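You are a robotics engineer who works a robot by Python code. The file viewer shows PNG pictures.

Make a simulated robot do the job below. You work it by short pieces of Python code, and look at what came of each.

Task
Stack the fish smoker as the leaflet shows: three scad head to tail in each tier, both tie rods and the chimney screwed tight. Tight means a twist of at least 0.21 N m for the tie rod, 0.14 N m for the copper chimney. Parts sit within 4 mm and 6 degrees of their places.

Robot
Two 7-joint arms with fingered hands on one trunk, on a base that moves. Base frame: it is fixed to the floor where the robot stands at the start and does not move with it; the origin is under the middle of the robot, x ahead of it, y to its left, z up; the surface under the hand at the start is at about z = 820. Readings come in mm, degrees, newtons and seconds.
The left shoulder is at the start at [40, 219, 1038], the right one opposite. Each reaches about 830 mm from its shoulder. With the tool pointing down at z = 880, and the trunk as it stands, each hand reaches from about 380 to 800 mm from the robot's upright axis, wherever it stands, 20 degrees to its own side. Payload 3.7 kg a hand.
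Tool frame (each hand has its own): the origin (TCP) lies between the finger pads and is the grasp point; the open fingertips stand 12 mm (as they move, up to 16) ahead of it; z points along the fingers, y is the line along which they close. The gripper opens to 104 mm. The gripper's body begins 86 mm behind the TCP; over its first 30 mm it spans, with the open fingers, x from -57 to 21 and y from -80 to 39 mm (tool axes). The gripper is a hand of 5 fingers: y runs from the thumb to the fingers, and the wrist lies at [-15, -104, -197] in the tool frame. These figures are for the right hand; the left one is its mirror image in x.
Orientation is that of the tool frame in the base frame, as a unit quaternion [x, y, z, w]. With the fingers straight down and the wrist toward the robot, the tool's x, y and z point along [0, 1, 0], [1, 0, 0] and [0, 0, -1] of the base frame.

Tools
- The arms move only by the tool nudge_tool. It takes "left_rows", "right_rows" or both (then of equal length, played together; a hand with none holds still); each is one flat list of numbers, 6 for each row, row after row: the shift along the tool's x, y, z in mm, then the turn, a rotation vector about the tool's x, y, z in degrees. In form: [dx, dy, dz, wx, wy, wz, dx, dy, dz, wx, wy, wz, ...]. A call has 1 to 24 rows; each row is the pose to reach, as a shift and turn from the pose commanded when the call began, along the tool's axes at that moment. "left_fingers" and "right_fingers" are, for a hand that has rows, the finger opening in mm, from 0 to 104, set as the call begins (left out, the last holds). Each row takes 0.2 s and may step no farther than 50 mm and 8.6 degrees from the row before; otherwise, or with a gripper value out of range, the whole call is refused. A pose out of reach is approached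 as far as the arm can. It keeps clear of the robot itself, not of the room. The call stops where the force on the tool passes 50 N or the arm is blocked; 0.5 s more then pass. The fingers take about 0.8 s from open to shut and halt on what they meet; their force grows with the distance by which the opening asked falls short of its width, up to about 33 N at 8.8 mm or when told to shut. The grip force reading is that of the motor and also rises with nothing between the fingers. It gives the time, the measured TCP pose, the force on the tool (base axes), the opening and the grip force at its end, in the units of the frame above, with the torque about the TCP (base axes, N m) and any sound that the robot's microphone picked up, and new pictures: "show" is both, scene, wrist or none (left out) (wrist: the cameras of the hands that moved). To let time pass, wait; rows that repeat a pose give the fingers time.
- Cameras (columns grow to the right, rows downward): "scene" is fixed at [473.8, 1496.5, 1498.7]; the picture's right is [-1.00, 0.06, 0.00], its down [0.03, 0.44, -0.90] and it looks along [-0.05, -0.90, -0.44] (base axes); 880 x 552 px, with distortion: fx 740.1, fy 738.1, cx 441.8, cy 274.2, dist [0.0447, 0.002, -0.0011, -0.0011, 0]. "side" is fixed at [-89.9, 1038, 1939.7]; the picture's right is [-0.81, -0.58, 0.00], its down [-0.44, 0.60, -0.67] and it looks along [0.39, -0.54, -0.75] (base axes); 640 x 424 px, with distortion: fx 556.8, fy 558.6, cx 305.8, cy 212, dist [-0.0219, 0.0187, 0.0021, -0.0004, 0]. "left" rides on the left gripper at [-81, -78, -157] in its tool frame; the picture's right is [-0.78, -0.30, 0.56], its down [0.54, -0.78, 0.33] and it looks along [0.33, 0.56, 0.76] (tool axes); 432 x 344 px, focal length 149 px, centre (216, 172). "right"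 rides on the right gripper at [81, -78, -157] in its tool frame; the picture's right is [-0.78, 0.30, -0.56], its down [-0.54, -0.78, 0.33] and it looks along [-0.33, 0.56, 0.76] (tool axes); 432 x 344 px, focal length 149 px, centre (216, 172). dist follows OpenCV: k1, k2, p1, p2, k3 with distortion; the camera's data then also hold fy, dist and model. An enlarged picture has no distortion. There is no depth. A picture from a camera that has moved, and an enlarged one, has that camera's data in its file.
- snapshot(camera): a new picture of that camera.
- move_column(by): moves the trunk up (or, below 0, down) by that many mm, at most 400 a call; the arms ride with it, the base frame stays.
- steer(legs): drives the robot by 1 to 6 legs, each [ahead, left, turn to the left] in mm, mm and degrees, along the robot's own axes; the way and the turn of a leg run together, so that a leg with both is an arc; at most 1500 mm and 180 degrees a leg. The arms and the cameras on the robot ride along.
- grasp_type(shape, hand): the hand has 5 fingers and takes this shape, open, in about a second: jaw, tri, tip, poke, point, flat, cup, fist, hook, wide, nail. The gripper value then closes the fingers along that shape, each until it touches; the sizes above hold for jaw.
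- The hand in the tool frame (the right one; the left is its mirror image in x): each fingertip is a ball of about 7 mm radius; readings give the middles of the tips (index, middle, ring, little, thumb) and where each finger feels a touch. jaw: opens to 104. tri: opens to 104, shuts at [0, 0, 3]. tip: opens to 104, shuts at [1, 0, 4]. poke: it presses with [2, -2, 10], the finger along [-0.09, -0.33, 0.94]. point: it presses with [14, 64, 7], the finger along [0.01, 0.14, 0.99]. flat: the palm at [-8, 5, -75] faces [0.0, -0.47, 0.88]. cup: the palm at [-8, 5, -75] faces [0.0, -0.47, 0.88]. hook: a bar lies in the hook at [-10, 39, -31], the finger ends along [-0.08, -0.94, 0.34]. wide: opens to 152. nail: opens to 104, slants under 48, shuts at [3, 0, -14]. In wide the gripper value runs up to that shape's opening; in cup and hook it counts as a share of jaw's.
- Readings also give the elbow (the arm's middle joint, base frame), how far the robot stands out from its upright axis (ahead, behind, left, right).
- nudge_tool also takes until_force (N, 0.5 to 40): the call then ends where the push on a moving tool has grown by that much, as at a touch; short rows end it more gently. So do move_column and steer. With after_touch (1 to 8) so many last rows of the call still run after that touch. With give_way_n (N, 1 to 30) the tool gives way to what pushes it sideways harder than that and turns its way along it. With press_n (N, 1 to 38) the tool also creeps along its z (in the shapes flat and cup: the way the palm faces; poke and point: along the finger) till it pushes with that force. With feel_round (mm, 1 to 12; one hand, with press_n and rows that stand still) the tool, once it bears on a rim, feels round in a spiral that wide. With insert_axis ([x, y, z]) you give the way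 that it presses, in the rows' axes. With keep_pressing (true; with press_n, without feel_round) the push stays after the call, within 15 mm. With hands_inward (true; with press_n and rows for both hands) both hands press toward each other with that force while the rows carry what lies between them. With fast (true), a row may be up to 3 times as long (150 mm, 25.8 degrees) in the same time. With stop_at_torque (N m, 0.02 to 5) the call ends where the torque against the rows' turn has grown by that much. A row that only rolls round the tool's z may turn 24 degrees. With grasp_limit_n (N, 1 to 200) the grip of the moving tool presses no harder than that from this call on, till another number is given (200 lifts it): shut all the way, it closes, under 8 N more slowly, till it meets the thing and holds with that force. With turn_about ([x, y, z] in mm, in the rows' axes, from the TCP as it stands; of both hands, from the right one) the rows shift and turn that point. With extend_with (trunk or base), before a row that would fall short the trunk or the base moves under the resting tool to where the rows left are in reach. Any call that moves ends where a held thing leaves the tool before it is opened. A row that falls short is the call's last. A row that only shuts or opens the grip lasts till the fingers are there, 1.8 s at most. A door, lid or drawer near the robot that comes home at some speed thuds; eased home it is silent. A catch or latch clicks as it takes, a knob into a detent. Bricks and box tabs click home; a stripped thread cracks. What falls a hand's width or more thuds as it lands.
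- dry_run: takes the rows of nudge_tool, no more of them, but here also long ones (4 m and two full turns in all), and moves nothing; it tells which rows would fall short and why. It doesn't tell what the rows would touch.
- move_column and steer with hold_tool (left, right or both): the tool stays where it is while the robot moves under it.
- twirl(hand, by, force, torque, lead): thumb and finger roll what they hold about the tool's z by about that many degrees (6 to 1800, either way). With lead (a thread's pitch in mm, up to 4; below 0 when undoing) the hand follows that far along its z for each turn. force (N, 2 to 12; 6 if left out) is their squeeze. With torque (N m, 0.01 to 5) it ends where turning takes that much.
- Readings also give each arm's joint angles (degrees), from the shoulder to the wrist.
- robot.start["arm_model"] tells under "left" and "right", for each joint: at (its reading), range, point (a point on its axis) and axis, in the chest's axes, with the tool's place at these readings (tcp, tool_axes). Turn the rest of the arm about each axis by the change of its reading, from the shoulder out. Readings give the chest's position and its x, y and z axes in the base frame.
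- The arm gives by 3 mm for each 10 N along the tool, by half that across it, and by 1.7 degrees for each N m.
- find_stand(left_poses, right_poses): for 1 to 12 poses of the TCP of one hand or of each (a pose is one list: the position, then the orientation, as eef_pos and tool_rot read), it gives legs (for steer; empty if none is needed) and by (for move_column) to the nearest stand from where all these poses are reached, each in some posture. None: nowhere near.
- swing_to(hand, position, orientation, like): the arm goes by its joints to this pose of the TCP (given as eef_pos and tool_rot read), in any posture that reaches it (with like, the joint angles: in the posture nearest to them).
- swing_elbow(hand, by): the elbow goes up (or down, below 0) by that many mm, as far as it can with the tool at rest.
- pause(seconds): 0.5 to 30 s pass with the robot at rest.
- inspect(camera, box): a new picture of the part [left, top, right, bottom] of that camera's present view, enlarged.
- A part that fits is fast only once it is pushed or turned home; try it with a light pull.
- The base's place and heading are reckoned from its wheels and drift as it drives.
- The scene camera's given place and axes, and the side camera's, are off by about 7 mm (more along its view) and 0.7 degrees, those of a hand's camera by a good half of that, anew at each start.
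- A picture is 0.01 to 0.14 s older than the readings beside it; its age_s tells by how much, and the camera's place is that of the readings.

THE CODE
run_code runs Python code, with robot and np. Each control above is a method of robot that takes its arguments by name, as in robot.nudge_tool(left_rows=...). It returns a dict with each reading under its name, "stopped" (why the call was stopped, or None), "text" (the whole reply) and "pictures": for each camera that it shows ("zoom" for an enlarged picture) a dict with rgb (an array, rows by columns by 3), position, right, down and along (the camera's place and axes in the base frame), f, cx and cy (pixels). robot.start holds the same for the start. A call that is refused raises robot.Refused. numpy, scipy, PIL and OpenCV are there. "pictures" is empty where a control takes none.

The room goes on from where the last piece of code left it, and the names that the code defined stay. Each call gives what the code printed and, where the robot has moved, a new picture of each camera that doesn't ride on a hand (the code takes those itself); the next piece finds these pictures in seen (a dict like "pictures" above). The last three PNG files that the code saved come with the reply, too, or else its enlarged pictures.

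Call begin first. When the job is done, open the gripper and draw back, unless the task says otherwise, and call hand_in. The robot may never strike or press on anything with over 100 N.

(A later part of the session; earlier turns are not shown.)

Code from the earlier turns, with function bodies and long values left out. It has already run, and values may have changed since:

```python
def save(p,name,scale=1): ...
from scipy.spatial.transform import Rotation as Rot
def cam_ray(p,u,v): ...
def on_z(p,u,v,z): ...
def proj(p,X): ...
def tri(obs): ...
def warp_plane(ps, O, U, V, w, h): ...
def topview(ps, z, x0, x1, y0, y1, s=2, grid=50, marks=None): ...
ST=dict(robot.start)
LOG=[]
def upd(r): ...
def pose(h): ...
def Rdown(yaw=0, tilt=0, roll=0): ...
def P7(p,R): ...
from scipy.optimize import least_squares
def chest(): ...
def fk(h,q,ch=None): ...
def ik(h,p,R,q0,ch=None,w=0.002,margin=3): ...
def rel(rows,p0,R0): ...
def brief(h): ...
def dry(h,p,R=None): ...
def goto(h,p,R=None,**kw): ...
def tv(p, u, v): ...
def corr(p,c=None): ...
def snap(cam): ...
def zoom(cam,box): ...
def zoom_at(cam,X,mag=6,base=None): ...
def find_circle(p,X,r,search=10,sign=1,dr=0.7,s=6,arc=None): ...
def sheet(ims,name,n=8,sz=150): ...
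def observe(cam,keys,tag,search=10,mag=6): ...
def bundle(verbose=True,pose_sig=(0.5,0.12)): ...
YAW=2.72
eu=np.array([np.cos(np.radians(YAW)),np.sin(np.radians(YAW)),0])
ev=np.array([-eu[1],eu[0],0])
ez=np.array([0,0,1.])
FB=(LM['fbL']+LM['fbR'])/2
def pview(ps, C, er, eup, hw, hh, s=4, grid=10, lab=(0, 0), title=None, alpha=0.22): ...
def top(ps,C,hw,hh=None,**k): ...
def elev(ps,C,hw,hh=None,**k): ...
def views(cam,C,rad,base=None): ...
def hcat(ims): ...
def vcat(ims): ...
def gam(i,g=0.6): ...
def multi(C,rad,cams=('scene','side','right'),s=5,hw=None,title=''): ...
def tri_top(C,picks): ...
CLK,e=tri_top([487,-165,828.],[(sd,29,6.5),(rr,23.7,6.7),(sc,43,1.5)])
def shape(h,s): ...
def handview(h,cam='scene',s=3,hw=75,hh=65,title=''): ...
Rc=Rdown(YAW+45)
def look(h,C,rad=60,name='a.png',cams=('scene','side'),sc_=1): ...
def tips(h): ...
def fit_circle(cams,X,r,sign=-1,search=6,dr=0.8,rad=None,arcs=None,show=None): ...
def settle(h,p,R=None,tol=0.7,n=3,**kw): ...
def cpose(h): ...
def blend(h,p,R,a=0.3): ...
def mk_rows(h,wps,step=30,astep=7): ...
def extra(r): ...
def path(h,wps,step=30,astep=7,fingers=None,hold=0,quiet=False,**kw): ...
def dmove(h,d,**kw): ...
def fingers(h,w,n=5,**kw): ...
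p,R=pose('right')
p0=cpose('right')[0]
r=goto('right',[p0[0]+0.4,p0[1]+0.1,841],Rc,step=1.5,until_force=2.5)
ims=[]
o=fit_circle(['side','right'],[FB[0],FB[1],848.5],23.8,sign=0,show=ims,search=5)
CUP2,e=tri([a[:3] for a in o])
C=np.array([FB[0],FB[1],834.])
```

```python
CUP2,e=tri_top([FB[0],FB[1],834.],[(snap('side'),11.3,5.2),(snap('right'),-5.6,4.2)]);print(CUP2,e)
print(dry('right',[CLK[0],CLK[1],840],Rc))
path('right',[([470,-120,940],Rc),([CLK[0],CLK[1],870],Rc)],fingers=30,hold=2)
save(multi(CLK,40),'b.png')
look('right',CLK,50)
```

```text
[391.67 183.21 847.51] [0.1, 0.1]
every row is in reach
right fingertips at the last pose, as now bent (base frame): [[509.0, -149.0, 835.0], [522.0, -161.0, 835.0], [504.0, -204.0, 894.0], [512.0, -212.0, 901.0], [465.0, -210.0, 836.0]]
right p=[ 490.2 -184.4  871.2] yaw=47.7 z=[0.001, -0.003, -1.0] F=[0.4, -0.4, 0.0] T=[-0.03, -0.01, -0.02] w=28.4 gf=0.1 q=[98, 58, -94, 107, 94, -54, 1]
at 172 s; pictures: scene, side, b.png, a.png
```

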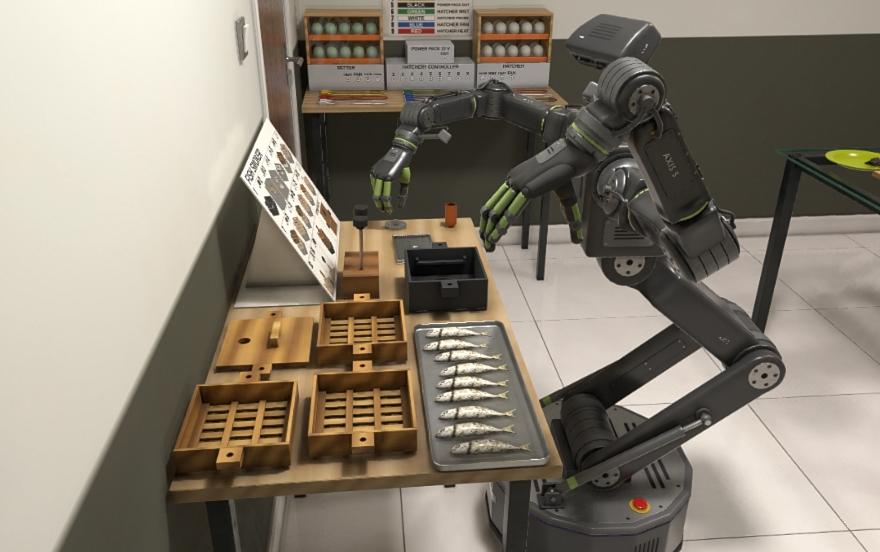

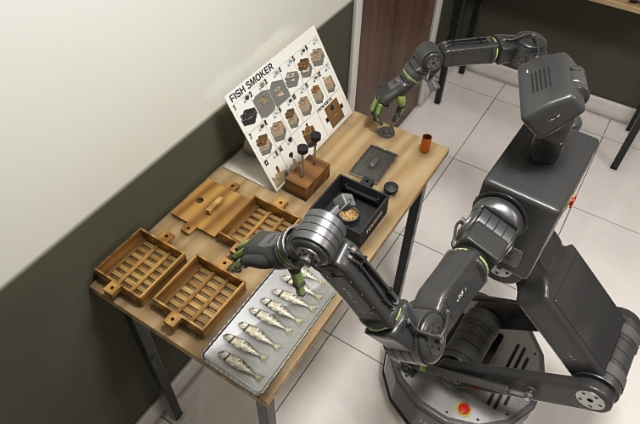

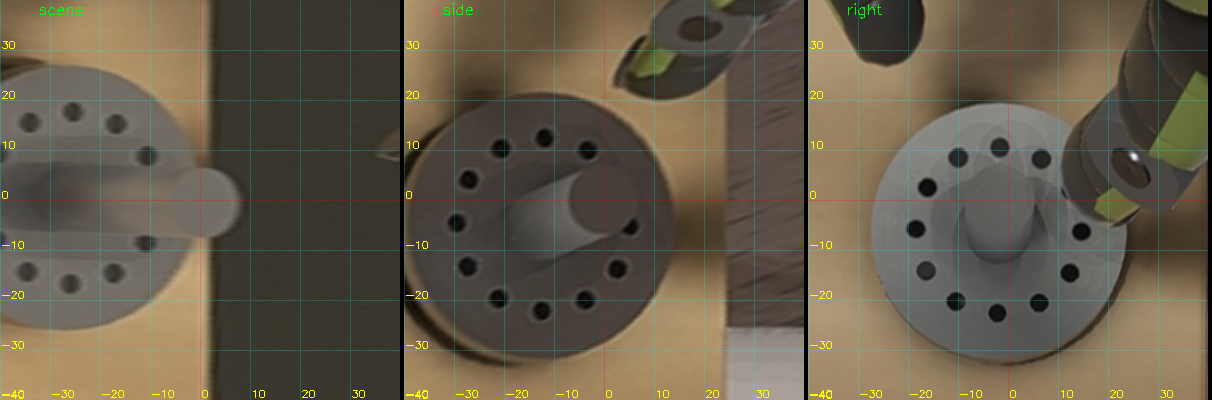

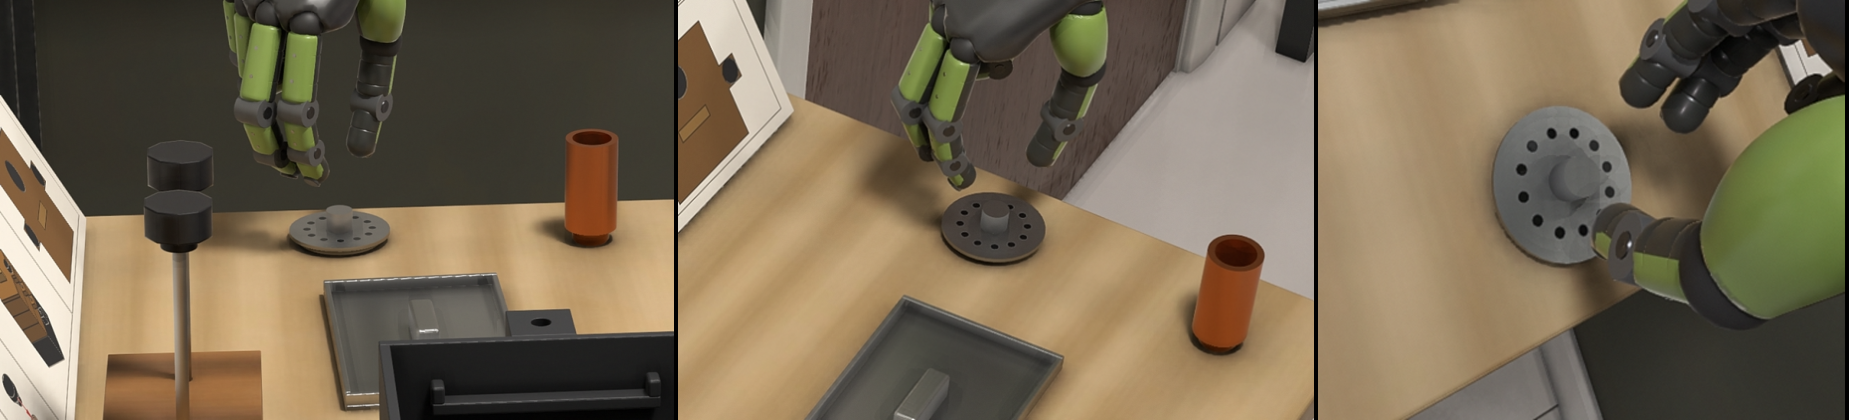

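```python
r=path('right',[([490.3,-182.3,846],Rc)],step=8,fingers=24,hold=1)
r=goto('right',[490.3,-182.3,835],Rc,step=1.2,until_force=2)
def touch(h): return [l for l in LOG[-1].split('\n') if l.startswith(h+'_touch')]
print(touch('right'))
r=fingers('right',0,n=8,grasp_limit_n=8); print(brief('right'),ST['right_fingertips'],touch('right'))
pg=pose('right')[0]
dmove('right',[0,0,30],step=6,hold=2);print(touch('right'))
look('right',CLK+30*ez,45)
```

```text
right p=[ 491.9 -182.8  847.7] yaw=47.7 z=[0.001, -0.003, -1.0] F=[-1.0, 0.9, 0.3] T=[0.0, -0.03, 0.0] w=23.3 gf=0.1 q=[95, 58, -95, 107, 91, -51, 2]
  > stopped in row 10 (right hand): the force on the tool changed by as much as was asked; the commanded pose now lies on the row's line, as far along as the tool got
STOPPED: stopped in row 10 (right hand): the force on the tool changed by as much as was asked; the commanded pose now lies on the row's line, as far along as the tool got
right p=[ 492.3 -183.4  837. ] yaw=47.7 z=[0.001, -0.003, -1.0] F=[0.7, 0.1, 2.5] T=[-0.03, 0.03, 0.02] w=23.0 gf=0.0 q=[94, 58, -95, 107, 90, -51, 1]
['right_touch: [-, [-13.4, 17.0, 12.9], -, -, [4.3, -23.0, 12.5]]']
right p=[ 492.4 -183.6  837.2] yaw=47.7 z=[0.001, -0.003, -1.0] F=[-0.2, 0.3, 2.4] T=[0.02, 0.0, 0.0] w=4.2 gf=6.8 q=[94, 58, -95, 107, 90, -50, 1] [[10.0, 11.4, 3.3], [-8.0, 6.7, 2.9], [-25.1, -7.4, -62.8], [-36.1, -7.2, -68.0], [0.1, -11.1, 3.1]] ['right_touch: [[7.2, 8.0, 6.3], [-3.5, 3.1, 2.7], -, -, [1.4, -5.3, 4.1]]']
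right p=[ 491.  -183.   868.3] yaw=47.7 z=[0.001, -0.003, -1.0] F=[-0.2, 0.2, 0.7] T=[0.03, 0.01, 0.0] w=3.6 gf=8.0 q=[96, 58, -93, 107, 93, -54, 1]
['right_touch: [[5.9, 6.3, 3.8], [-4.1, 4.9, 2.2], -, -, [1.3, -4.4, 3.1]]']
at 184 s; pictures: scene, side, a.png
```

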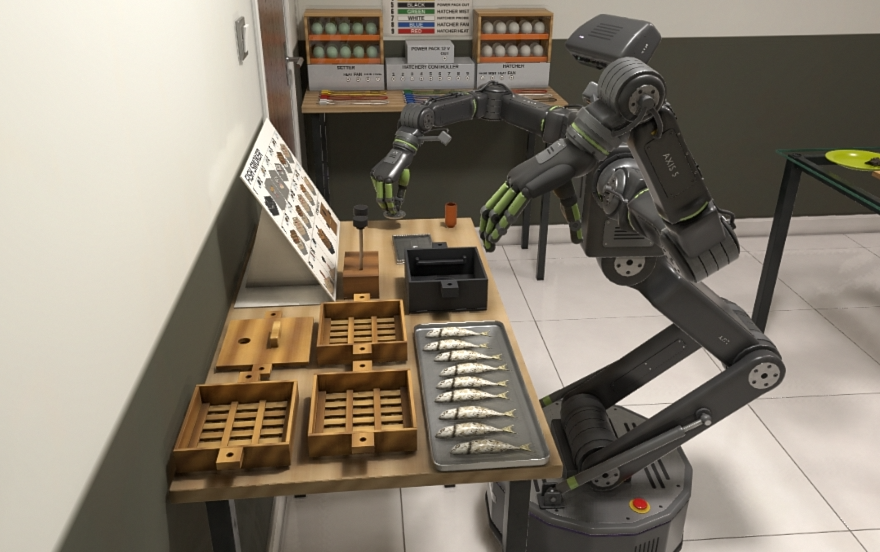

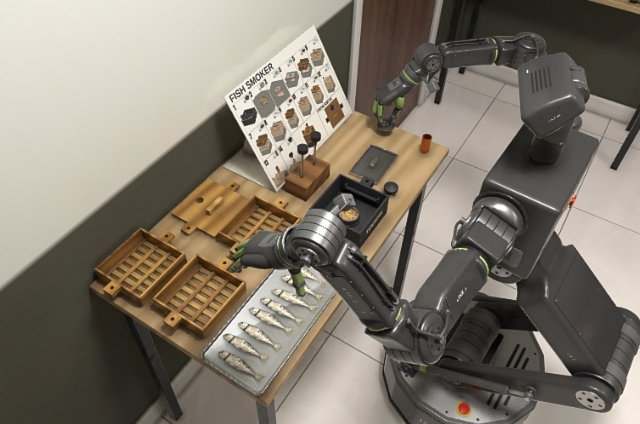

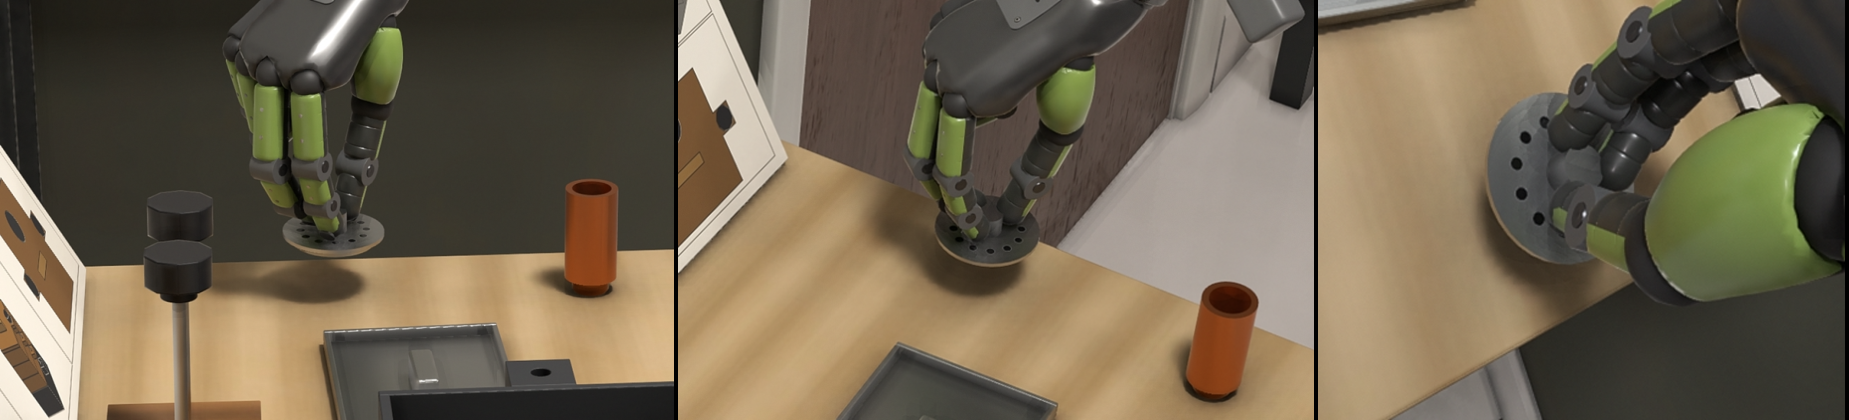

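```python
path('right',[([470,-120,940],Rc),([410,60,945],Rc),([FB[0],FB[1],925],Rc)],step=20,hold=2)
p,R=pose('right'); C=p-10*ez
save(multi(C,35),'b.png')
save(elev(views('scene',C,35),C,35,20,s=10),'c.png')
print(C)
```

```text
right p=[390.6 184.3 925.9] yaw=47.7 z=[0.001, -0.003, -1.0] F=[0.3, -0.1, -0.9] T=[0.01, 0.02, 0.01] w=3.2 gf=8.0 q=[108, 0, -92, 97, 78, -63, 57]
[390.6 184.3 915.9]
at 195 s; pictures: scene, side, b.png, c.png
```

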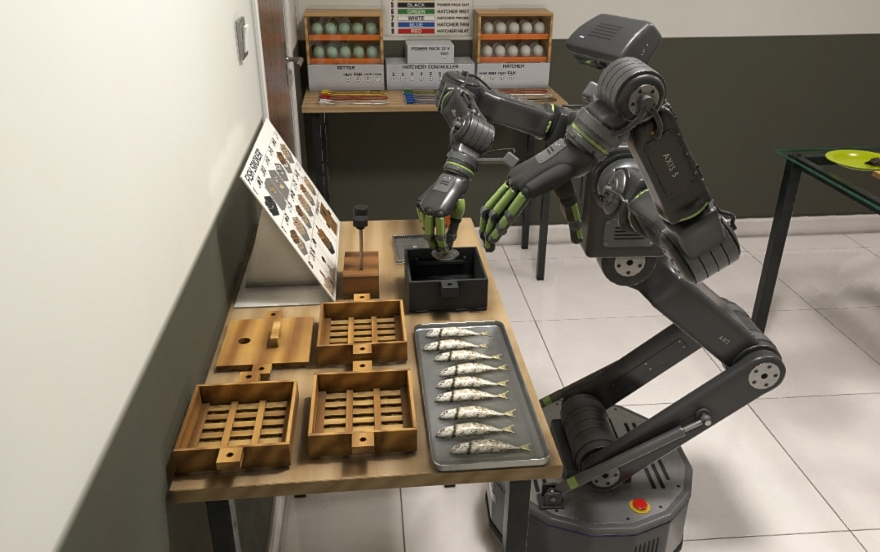

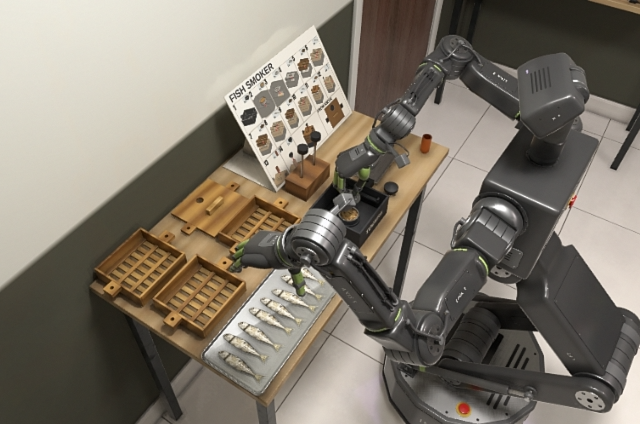

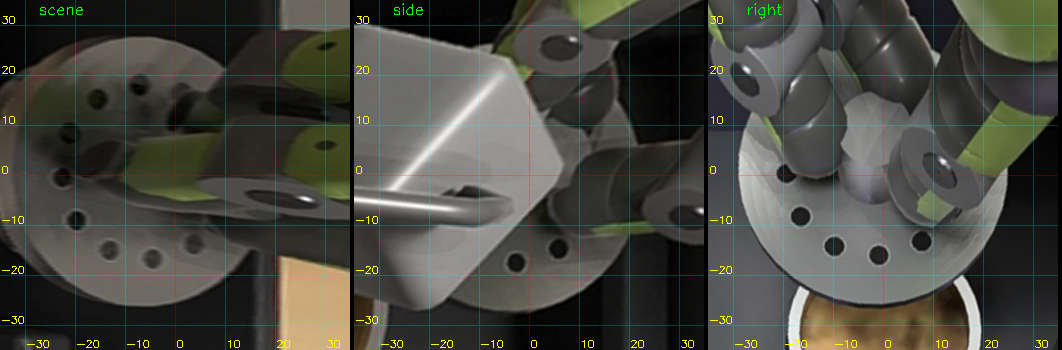

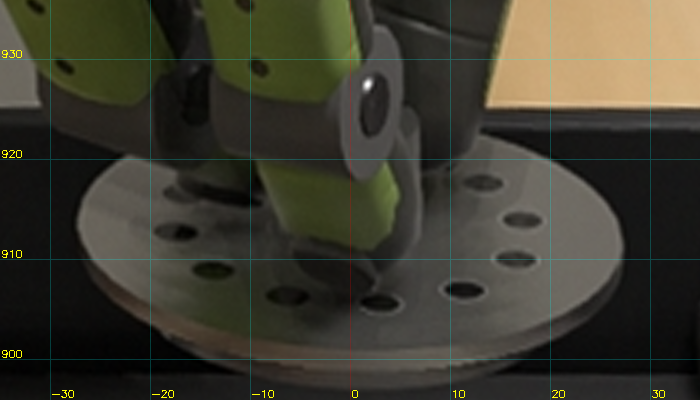

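```python
def obs_top(p,C,a,b):
    X=np.array(C,float)-ev*a+eu*b; uv=proj(p,X); return (p,uv[0],uv[1])
def fit_pose(items,t0,R0,sig_t=20,sig_r=15):
    # items: (model point, (p,u,v))
    def f(x):
        R=Rot.from_rotvec(x[3:],degrees=True)*R0; res=[]
        for m,(p,u,v) in items:
            X=t0+x[:3]+R.apply(m); d=(X-p['position'])@p['along']
            res+=list((proj(p,X)-[u,v])*d/p['f']/0.3)
        return np.r_[res,x[:3]/sig_t,x[3:]/sig_r]
    s=least_squares(f,np.zeros(6),loss='soft_l1',f_scale=2)
    return t0+s.x[:3],Rot.from_rotvec(s.x[3:],degrees=True)*R0,np.round(np.abs(s.fun[:-6]).reshape(-1,2).max(1)*0.3,1)
sc,sd,rr=snap('scene'),snap('side'),snap('right')
def hole(i): a=np.radians(95+30*i); return np.array([17.4*np.cos(a),17.4*np.sin(a),0])
it=[(hole(i),obs_top(sc,C,*a)) for i,a in zip(range(-3,5),[(-7.2,17.8),(-15.5,15),(-21,8.5),(-22.6,-.6),(-19.8,-9),(-13.2,-15),(-4.5,-16.8),(3.6,-13.8)])]
it+=[(hole(i),obs_top(rr,C,*a)) for i,a in zip(range(5),[(-19.3,.2),(-16.5,-8.3),(-9.6,-14.2),(-.8,-16.1),(7.7,-13.3)])]
it+=[(hole(i),obs_top(sd,C,*a)) for i,a in zip((3,4),[(-2.6,-17.5),(5.7,-14.6)])]
t,Ro,e=fit_pose(it,C,Rot.identity()); print(t,Ro.as_rotvec(degrees=True),e)
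def align_z(n):
    ax=np.cross(n,ez); s=np.linalg.norm(ax)
    return Rot.from_rotvec(ax/(s+1e-12)*np.arcsin(min(s,1)))
def place_pose(h,t_obj,dR,t_goal):
    p,R=cpose(h); return np.array(t_goal)+dR.apply(p-t_obj), dR*R
dR=align_z(Ro.apply(ez))
pt,Rt=place_pose('right',t,dR,[CUP2[0],CUP2[1],847.5+2.7]); print(pt,dR.as_rotvec(degrees=True))
```

```text
[391.03 186.75 914.43] [1.32 0.99 1.45] [0.5 0.4 0.1 0.3 0.3 0.3 0.4 0.3 1.3 1.3 1.4 1.3 1.4 0.2 0.2]
[392.05 180.53 861.11] [-1.3 -1.   0. ]
at 198 s; pictures: none, as the robot has not moved
```

```python
goto('right',pt+[0,0.4,12],Rt,step=10,until_force=3,hold=1)
look('right',CUP2,45,name='b.png')
r=goto('right',pt+[0,0.4,-4],Rt,step=1.2,until_force=2)
look('right',CUP2,45)
```

```text
right p=[390.4 182.3 873.3] yaw=47.7 z=[0.018, -0.02, -1.0] F=[-0.6, -0.3, -1.2] T=[-0.01, -0.03, -0.01] w=2.5 gf=8.1 q=[105, -1, -97, 99, 71, -60, 61]
  > stopped in row 13 (right hand): the force on the tool changed by as much as was asked; the commanded pose now lies on the row's line, as far along as the tool got
STOPPED: stopped in row 13 (right hand): the force on the tool changed by as much as was asked; the commanded pose now lies on the row's line, as far along as the tool got
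right p=[390.3 180.5 861.6] yaw=47.7 z=[0.017, -0.022, -1.0] F=[0.7, 0.2, 0.2] T=[0.03, 0.03, 0.0] w=2.5 gf=7.2 q=[104, -1, -98, 99, 69, -60, 62]
at 211 s; pictures: scene, side, b.png, a.png
```

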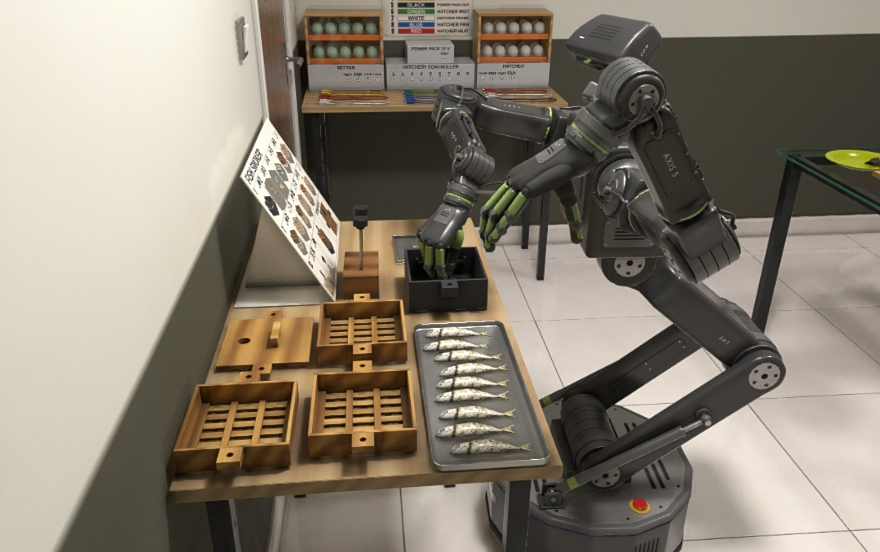

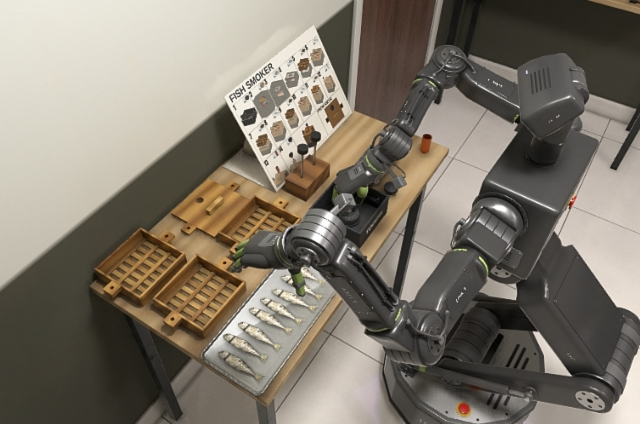

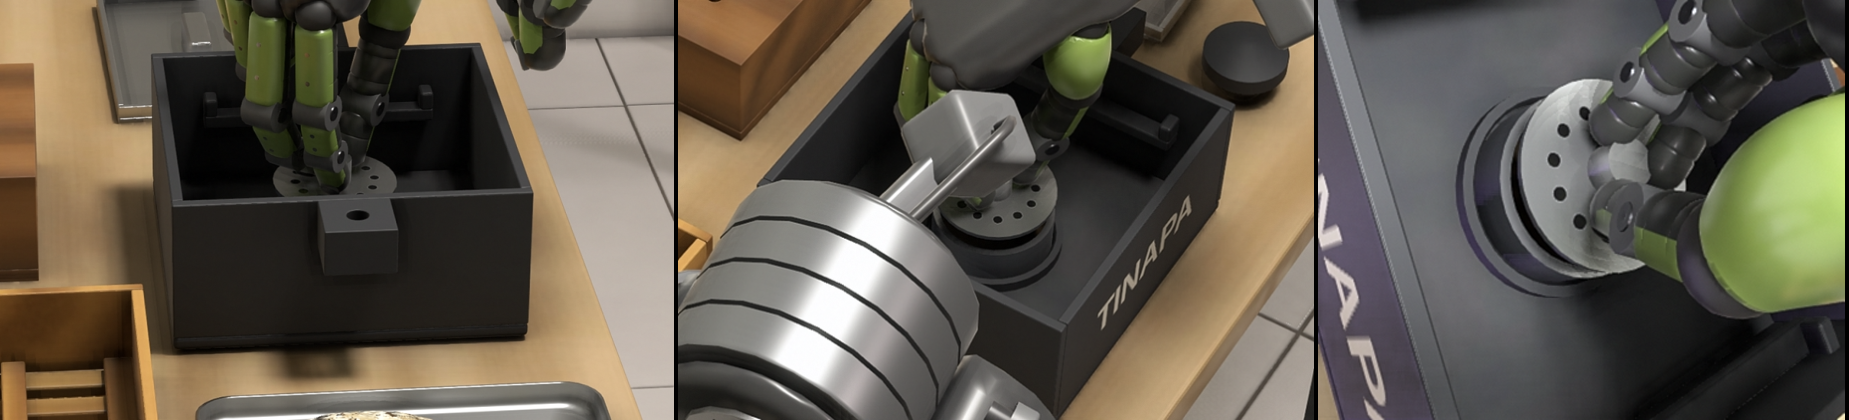

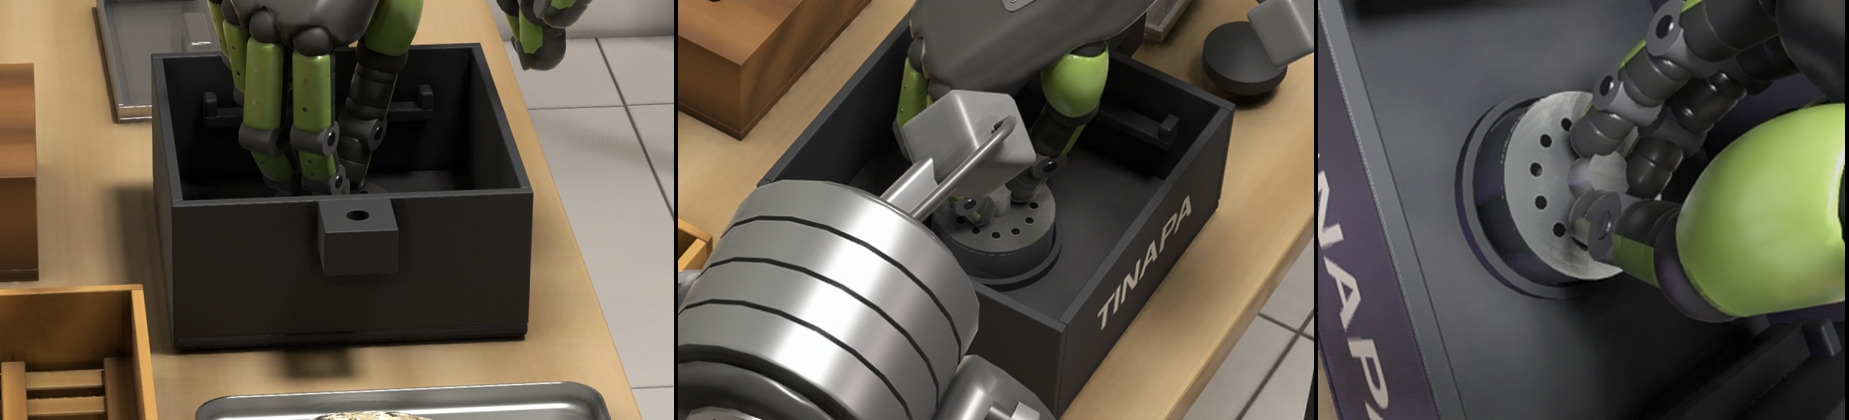

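```python
fingers('right',22)
dmove('right',[0,0,70],step=12)
path('right',[([420,60,960],Rc)],hold=1)
print(dry('left',[170,660,960],Rdown(0)))
path('left',[([200,650,1080],Rdown(0)),([170,660,960],Rdown(0))],hold=1)
C=np.array([CUP2[0],CUP2[1],850.2])
save(hcat([gam(top(views(c,C,45),C,45,s=5),0.8) for c in('side','right')]),'b.png')
look('right',CUP2,40,cams=('side',))
```

```text
> heard: snap
right p=[390.8 180.6 931.4] yaw=47.7 z=[0.017, -0.022, -1.0] F=[0.7, 0.6, -0.3] T=[-0.02, 0.01, 0.03] w=23.0 gf=0.1 q=[109, 0, -91, 97, 78, -65, 56]
right p=[422.   61.1 960.5] yaw=47.8 z=[0.004, -0.001, -1.0] F=[0.0, -0.5, 0.0] T=[0.02, -0.02, -0.01] w=23.0 gf=0.0 q=[110, 22, -89, 108, 85, -64, 44]
every row is in reach
left fingertips at the last pose, as now bent (base frame): [[227.0, 652.0, 957.0], [228.0, 669.0, 956.0], [229.0, 685.0, 960.0], [226.0, 701.0, 979.0], [110.0, 658.0, 959.0]]
left p=[168.8 657.5 959.5] yaw=-0.2 z=[0.0, 0.0, -1.0] F=[1.3, -0.3, -0.1] T=[-0.01, 0.0, 0.02] w=96.5 gf=0.1 q=[96, 125, -68, 88, 108, -86, -35]
at 226 s; pictures: scene, side, b.png, a.png
```

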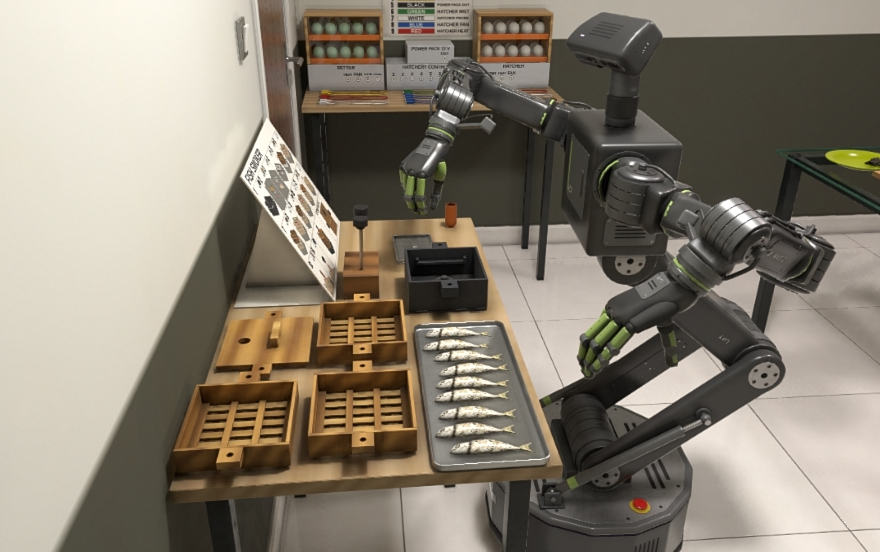

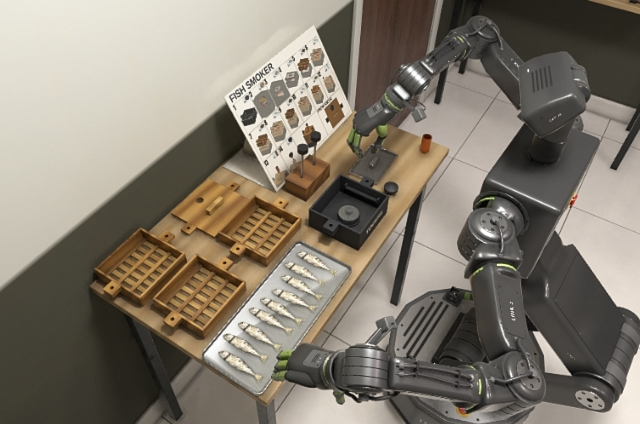

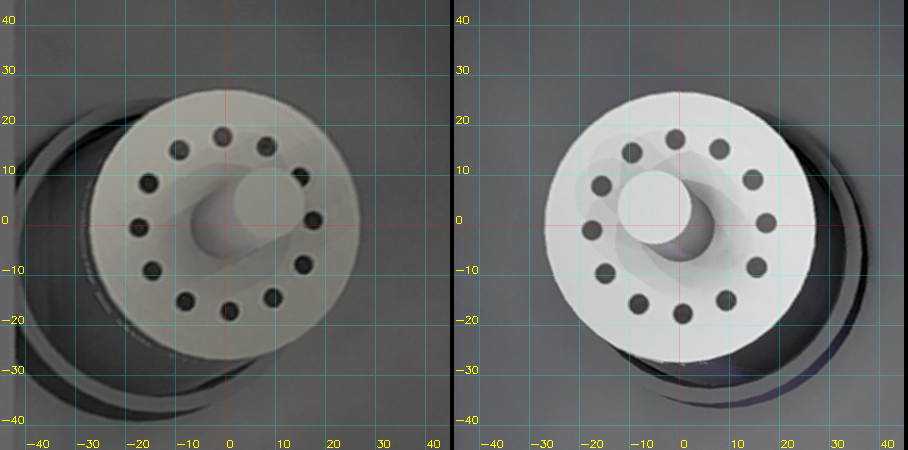

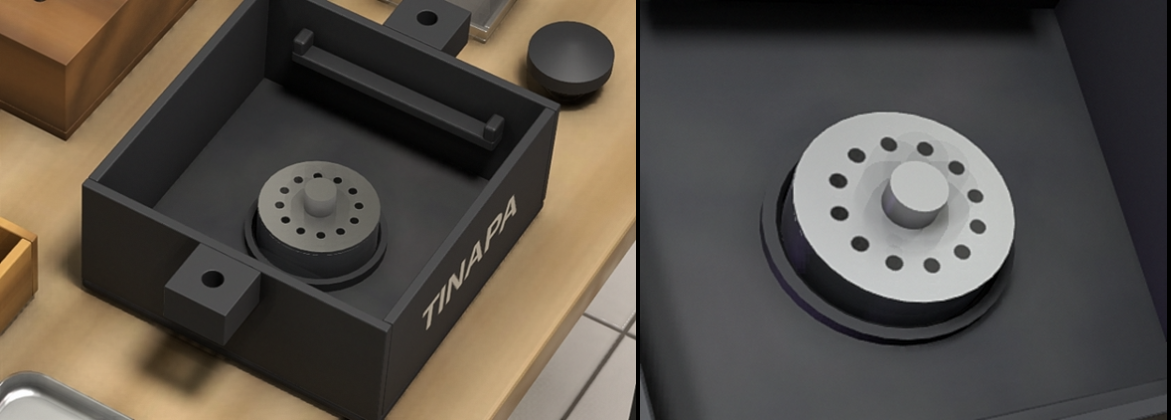

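```python
TR=np.array([447.0,-39.2,829.4]); Rtr=Rdown(4.7)
print(dry('right',[FB[0],FB[1],881],Rdown(YAW)))
path('right',[([440,0,940],Rdown(20)),([TR[0],TR[1],870],Rtr)],fingers=28,hold=2)
save(multi(TR,80,s=2.8),'b.png')
print(ST['right_fingertips'])
```

```text
every row is in reach
right fingertips at the last pose, as now bent (base frame): [[408.0, 194.0, 877.0], [409.0, 176.0, 877.0], [385.0, 158.0, 937.0], [385.0, 147.0, 943.0], [372.0, 183.0, 878.0]]
right p=[445.7 -39.3 870.9] yaw=4.8 z=[-0.001, -0.001, -1.0] F=[0.1, -0.3, 0.3] T=[0.0, 0.01, 0.01] w=28.0 gf=0.0 q=[107, 28, -102, 119, 64, -78, 91]
[[8.9, 20.9, 3.9], [-8.7, 21.3, 3.6], [-24.9, -6.9, -55.8], [-36.1, -8.2, -62.4], [0.3, -22.2, 3.2]]
at 233 s; pictures: scene, side, b.png
```

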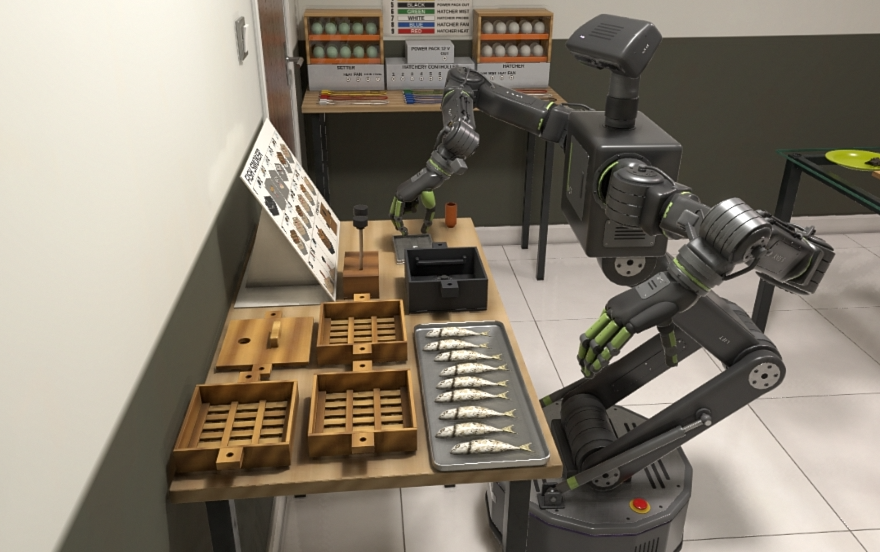

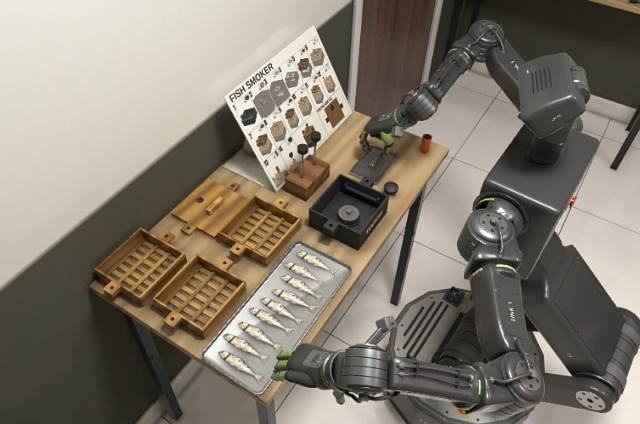

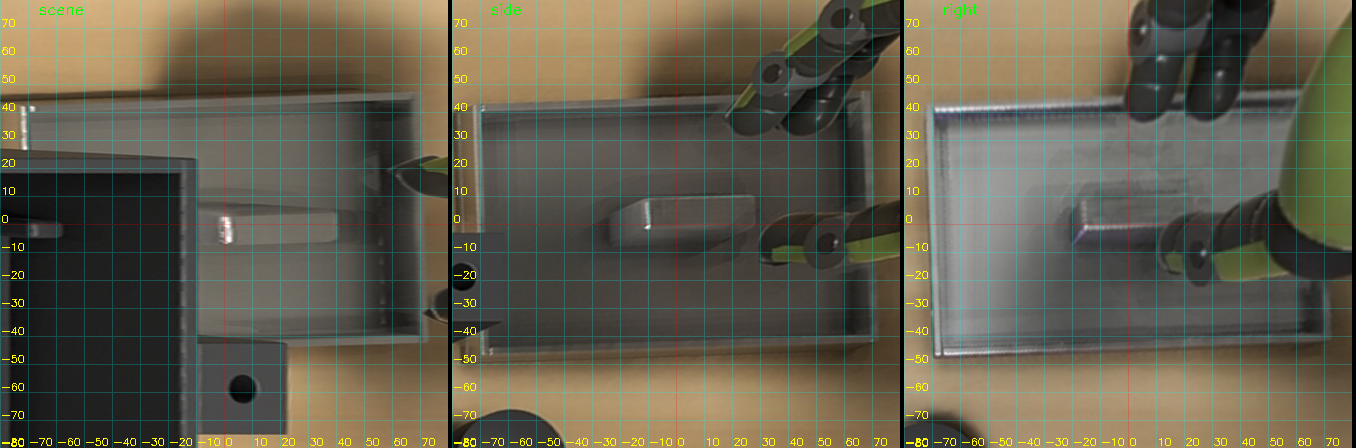

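```python
goto('right',[TR[0]+0.6,TR[1],846],Rtr,step=8)
r=goto('right',[TR[0]+0.6,TR[1],836],Rtr,step=1.5,until_force=2); print(touch('right'))
r=fingers('right',0,n=8,grasp_limit_n=14); print(brief('right'),ST['right_fingertips'],touch('right'))
pg=pose('right')[0]
dmove('right',[0,0,30],step=6,hold=2);print(touch('right'))
look('right',TR+30*ez,80)
```

```text
right p=[447.9 -39.5 847. ] yaw=4.8 z=[-0.001, -0.001, -1.0] F=[0.4, 0.4, -0.3] T=[-0.01, -0.03, -0.01] w=28.0 gf=0.1 q=[105, 28, -105, 119, 60, -76, 93]
right p=[447.9 -39.9 836.7] yaw=4.8 z=[-0.001, -0.001, -1.0] F=[-0.5, 0.0, 0.1] T=[-0.01, 0.02, -0.01] w=28.0 gf=0.0 q=[104, 28, -105, 120, 58, -76, 94]
[]
right p=[447.9 -39.9 836.8] yaw=4.8 z=[-0.001, -0.001, -1.0] F=[0.2, 0.3, 0.0] T=[-0.02, -0.05, -0.01] w=8.0 gf=13.3 q=[104, 28, -105, 120, 58, -76, 94] [[7.1, 10.1, 4.6], [-8.3, 9.6, 3.4], [-24.8, -5.5, -64.6], [-36.7, -6.0, -70.0], [1.4, -12.8, 2.8]] ['right_touch: [[7.9, 5.3, 3.9], [-7.7, 4.6, 3.9], -, -, [-0.3, -6.1, 3.1]]']
right p=[447.8 -39.4 866.4] yaw=4.8 z=[-0.001, -0.001, -1.0] F=[-0.5, 0.4, -1.0] T=[-0.03, 0.01, 0.01] w=8.0 gf=14.1 q=[106, 28, -102, 119, 63, -77, 91]
['right_touch: [[8.3, 4.6, 3.9], [-8.1, 4.8, 4.8], -, -, [0.9, -7.3, 2.5]]']
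at 245 s; pictures: scene, side, a.png
```

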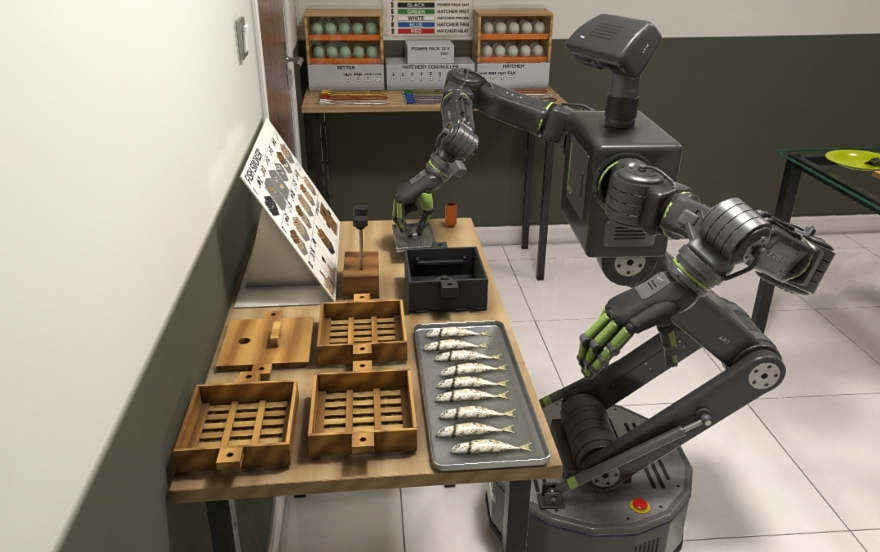

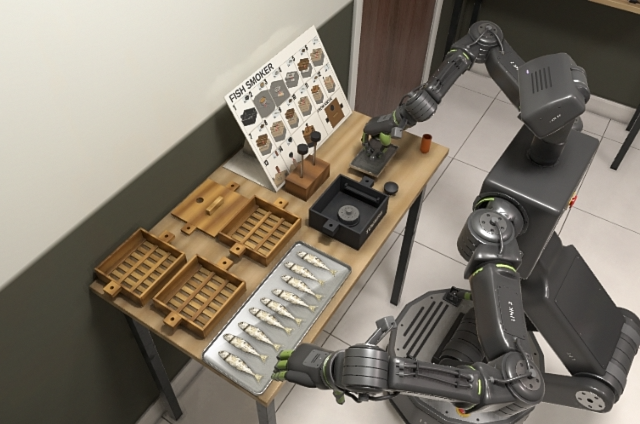

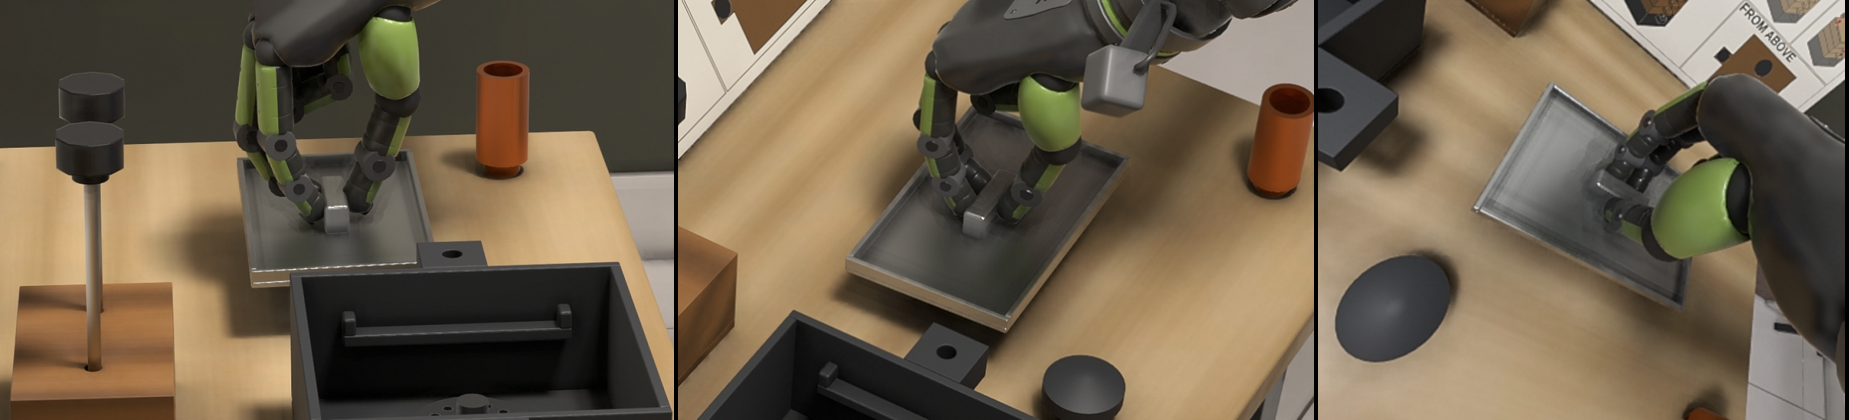

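```python
Rf=Rdown(YAW)
path('right',[([440,-39,940],Rtr),([FB[0],FB[1],935],Rf),([FB[0],FB[1],914],Rf)],step=20,hold=2)
p,R=pose('right'); C=np.array([FB[0],FB[1],p[2]-7.3]); print(C)
save(vcat([top(views(c,C,80),C,80,55,s=5,title=c) for c in('scene','side')]),'b.png')
save(top(views('right',C,80),C,80,55,s=5,title='right'),'c.png')
```

```text
right p=[391.  184.9 914.3] yaw=2.8 z=[-0.003, -0.0, -1.0] F=[0.1, -0.5, -0.5] T=[0.02, -0.02, -0.01] w=7.9 gf=14.5 q=[110, -13, -93, 90, 73, -89, 101]
[392.03 183.63 907.  ]
at 255 s; pictures: scene, side, b.png, c.png
```

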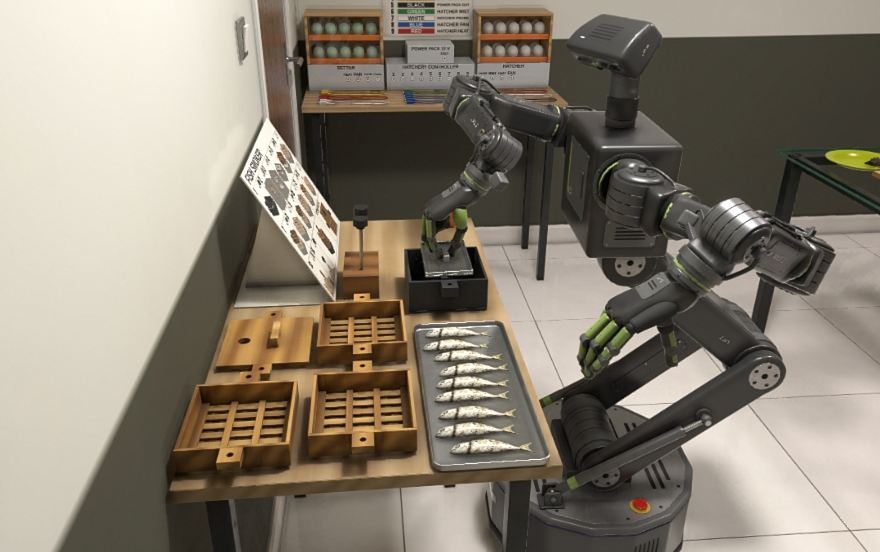

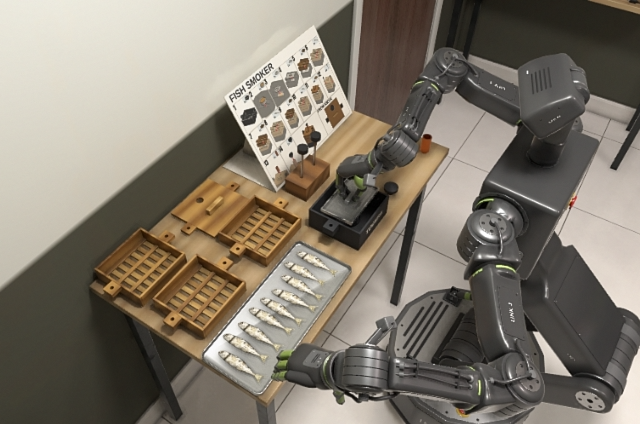

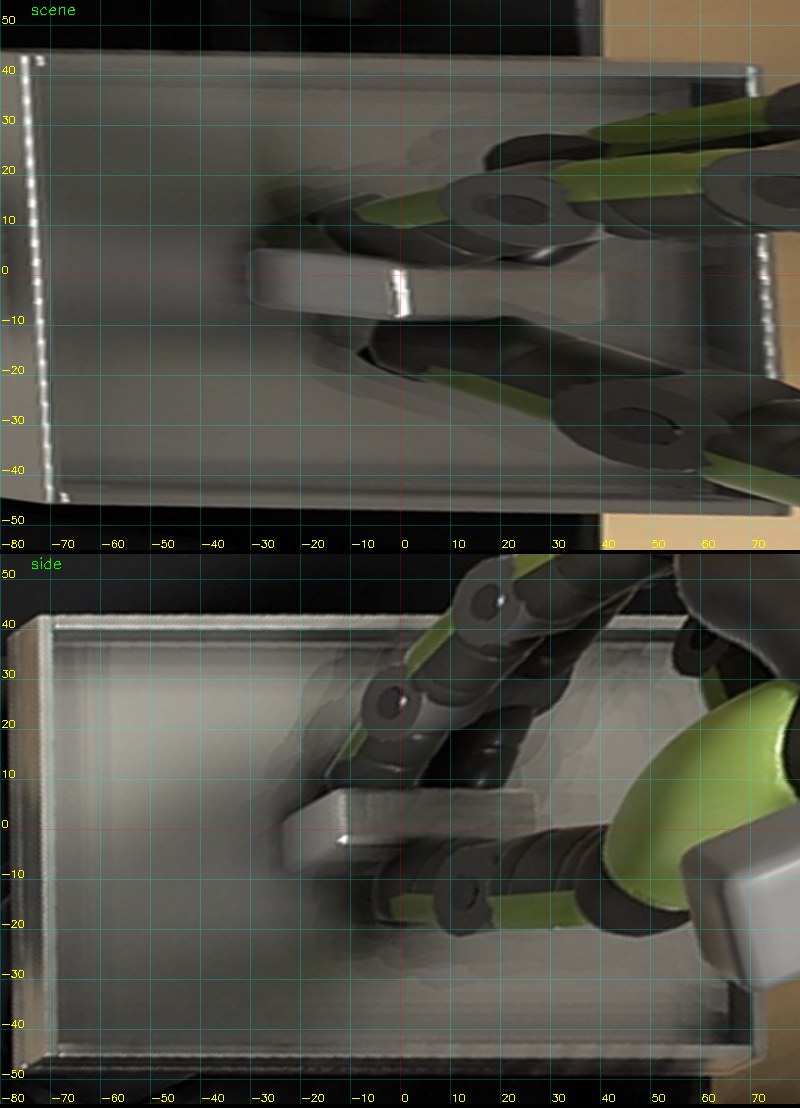

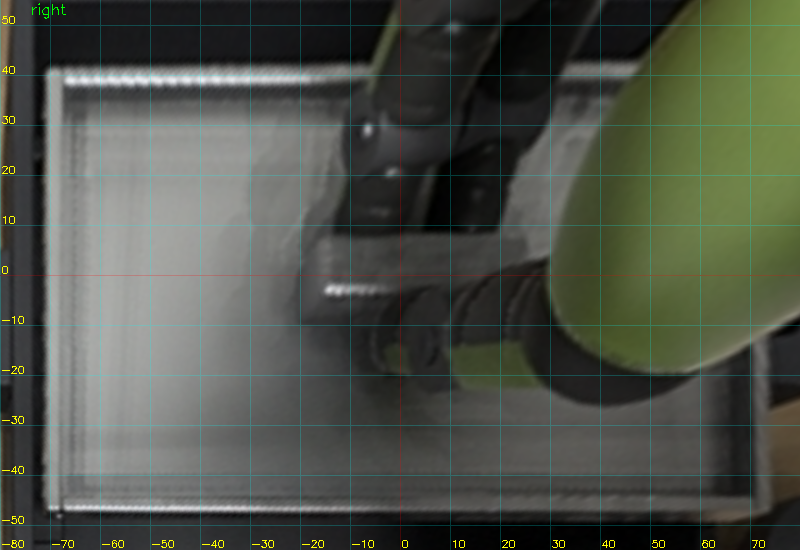

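```python
sc,sd,rr=snap('scene'),snap('side'),snap('right')
a,b=44.7,70.6
FLc,NLc,FRc,NRc=[np.array(x,float) for x in([a,b,0],[-a,b,0],[a,-b,0],[-a,-b,0])]
it=[(FLc,obs_top(sc,C,-75.5,44)),(NLc,obs_top(sc,C,-70.3,-45.5)),(FRc,obs_top(sc,C,72,42)),(NRc,obs_top(sc,C,77.5,-47.5)),
(FLc,obs_top(sd,C,-72,42.5)),(NLc,obs_top(sd,C,-70.6,-46)),(NRc,obs_top(sd,C,73,-45)),
(FLc,obs_top(rr,C,-70.6,41.5)),(NLc,obs_top(rr,C,-70.5,-47)),(NRc,obs_top(rr,C,73.5,-46.5))]
RY=Rot.from_euler('z',YAW,degrees=True)
t,Ro,e=fit_pose(it,C,RY); print(t,(Ro*RY.inv()).as_rotvec(degrees=True),e)
pt,Rt=place_pose('right',t,RY*Ro.inv(),[FB[0],FB[1],865+8.4]); print(pt)
goto('right',pt+[0,0,30],Rt,step=5,hold=1)
r=goto('right',pt+[0,0,-4],Rt,step=1.6,until_force=2)
look('right',FB-15*ez,75)
```

```text
[390.32 183.48 907.32] [-1.28  1.6  -0.34] [0.2 0.6 0.5 0.3 0.2 0.1 0.6 0.1 1.1 0.4]
[393.23 184.01 880.21]
right p=[393.6 185.4 909.9] yaw=3.3 z=[0.026, 0.025, -0.999] F=[-0.2, 0.1, -1.0] T=[-0.01, 0.02, 0.01] w=7.3 gf=13.4 q=[109, -12, -93, 92, 70, -89, 102]
  > stopped in row 19 (right hand): the force on the tool changed by as much as was asked; the commanded pose now lies on the row's line, as far along as the tool got
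STOPPED: stopped in row 19 (right hand): the force on the tool changed by as much as was asked; the commanded pose now lies on the row's line, as far along as the tool got
right p=[393.4 184.7 884.4] yaw=3.3 z=[0.026, 0.025, -0.999] F=[-1.5, 0.0, -0.8] T=[-0.01, 0.02, 0.01] w=7.8 gf=14.2 q=[104, -12, -93, 93, 65, -90, 103]
at 267 s; pictures: scene, side, a.png
```

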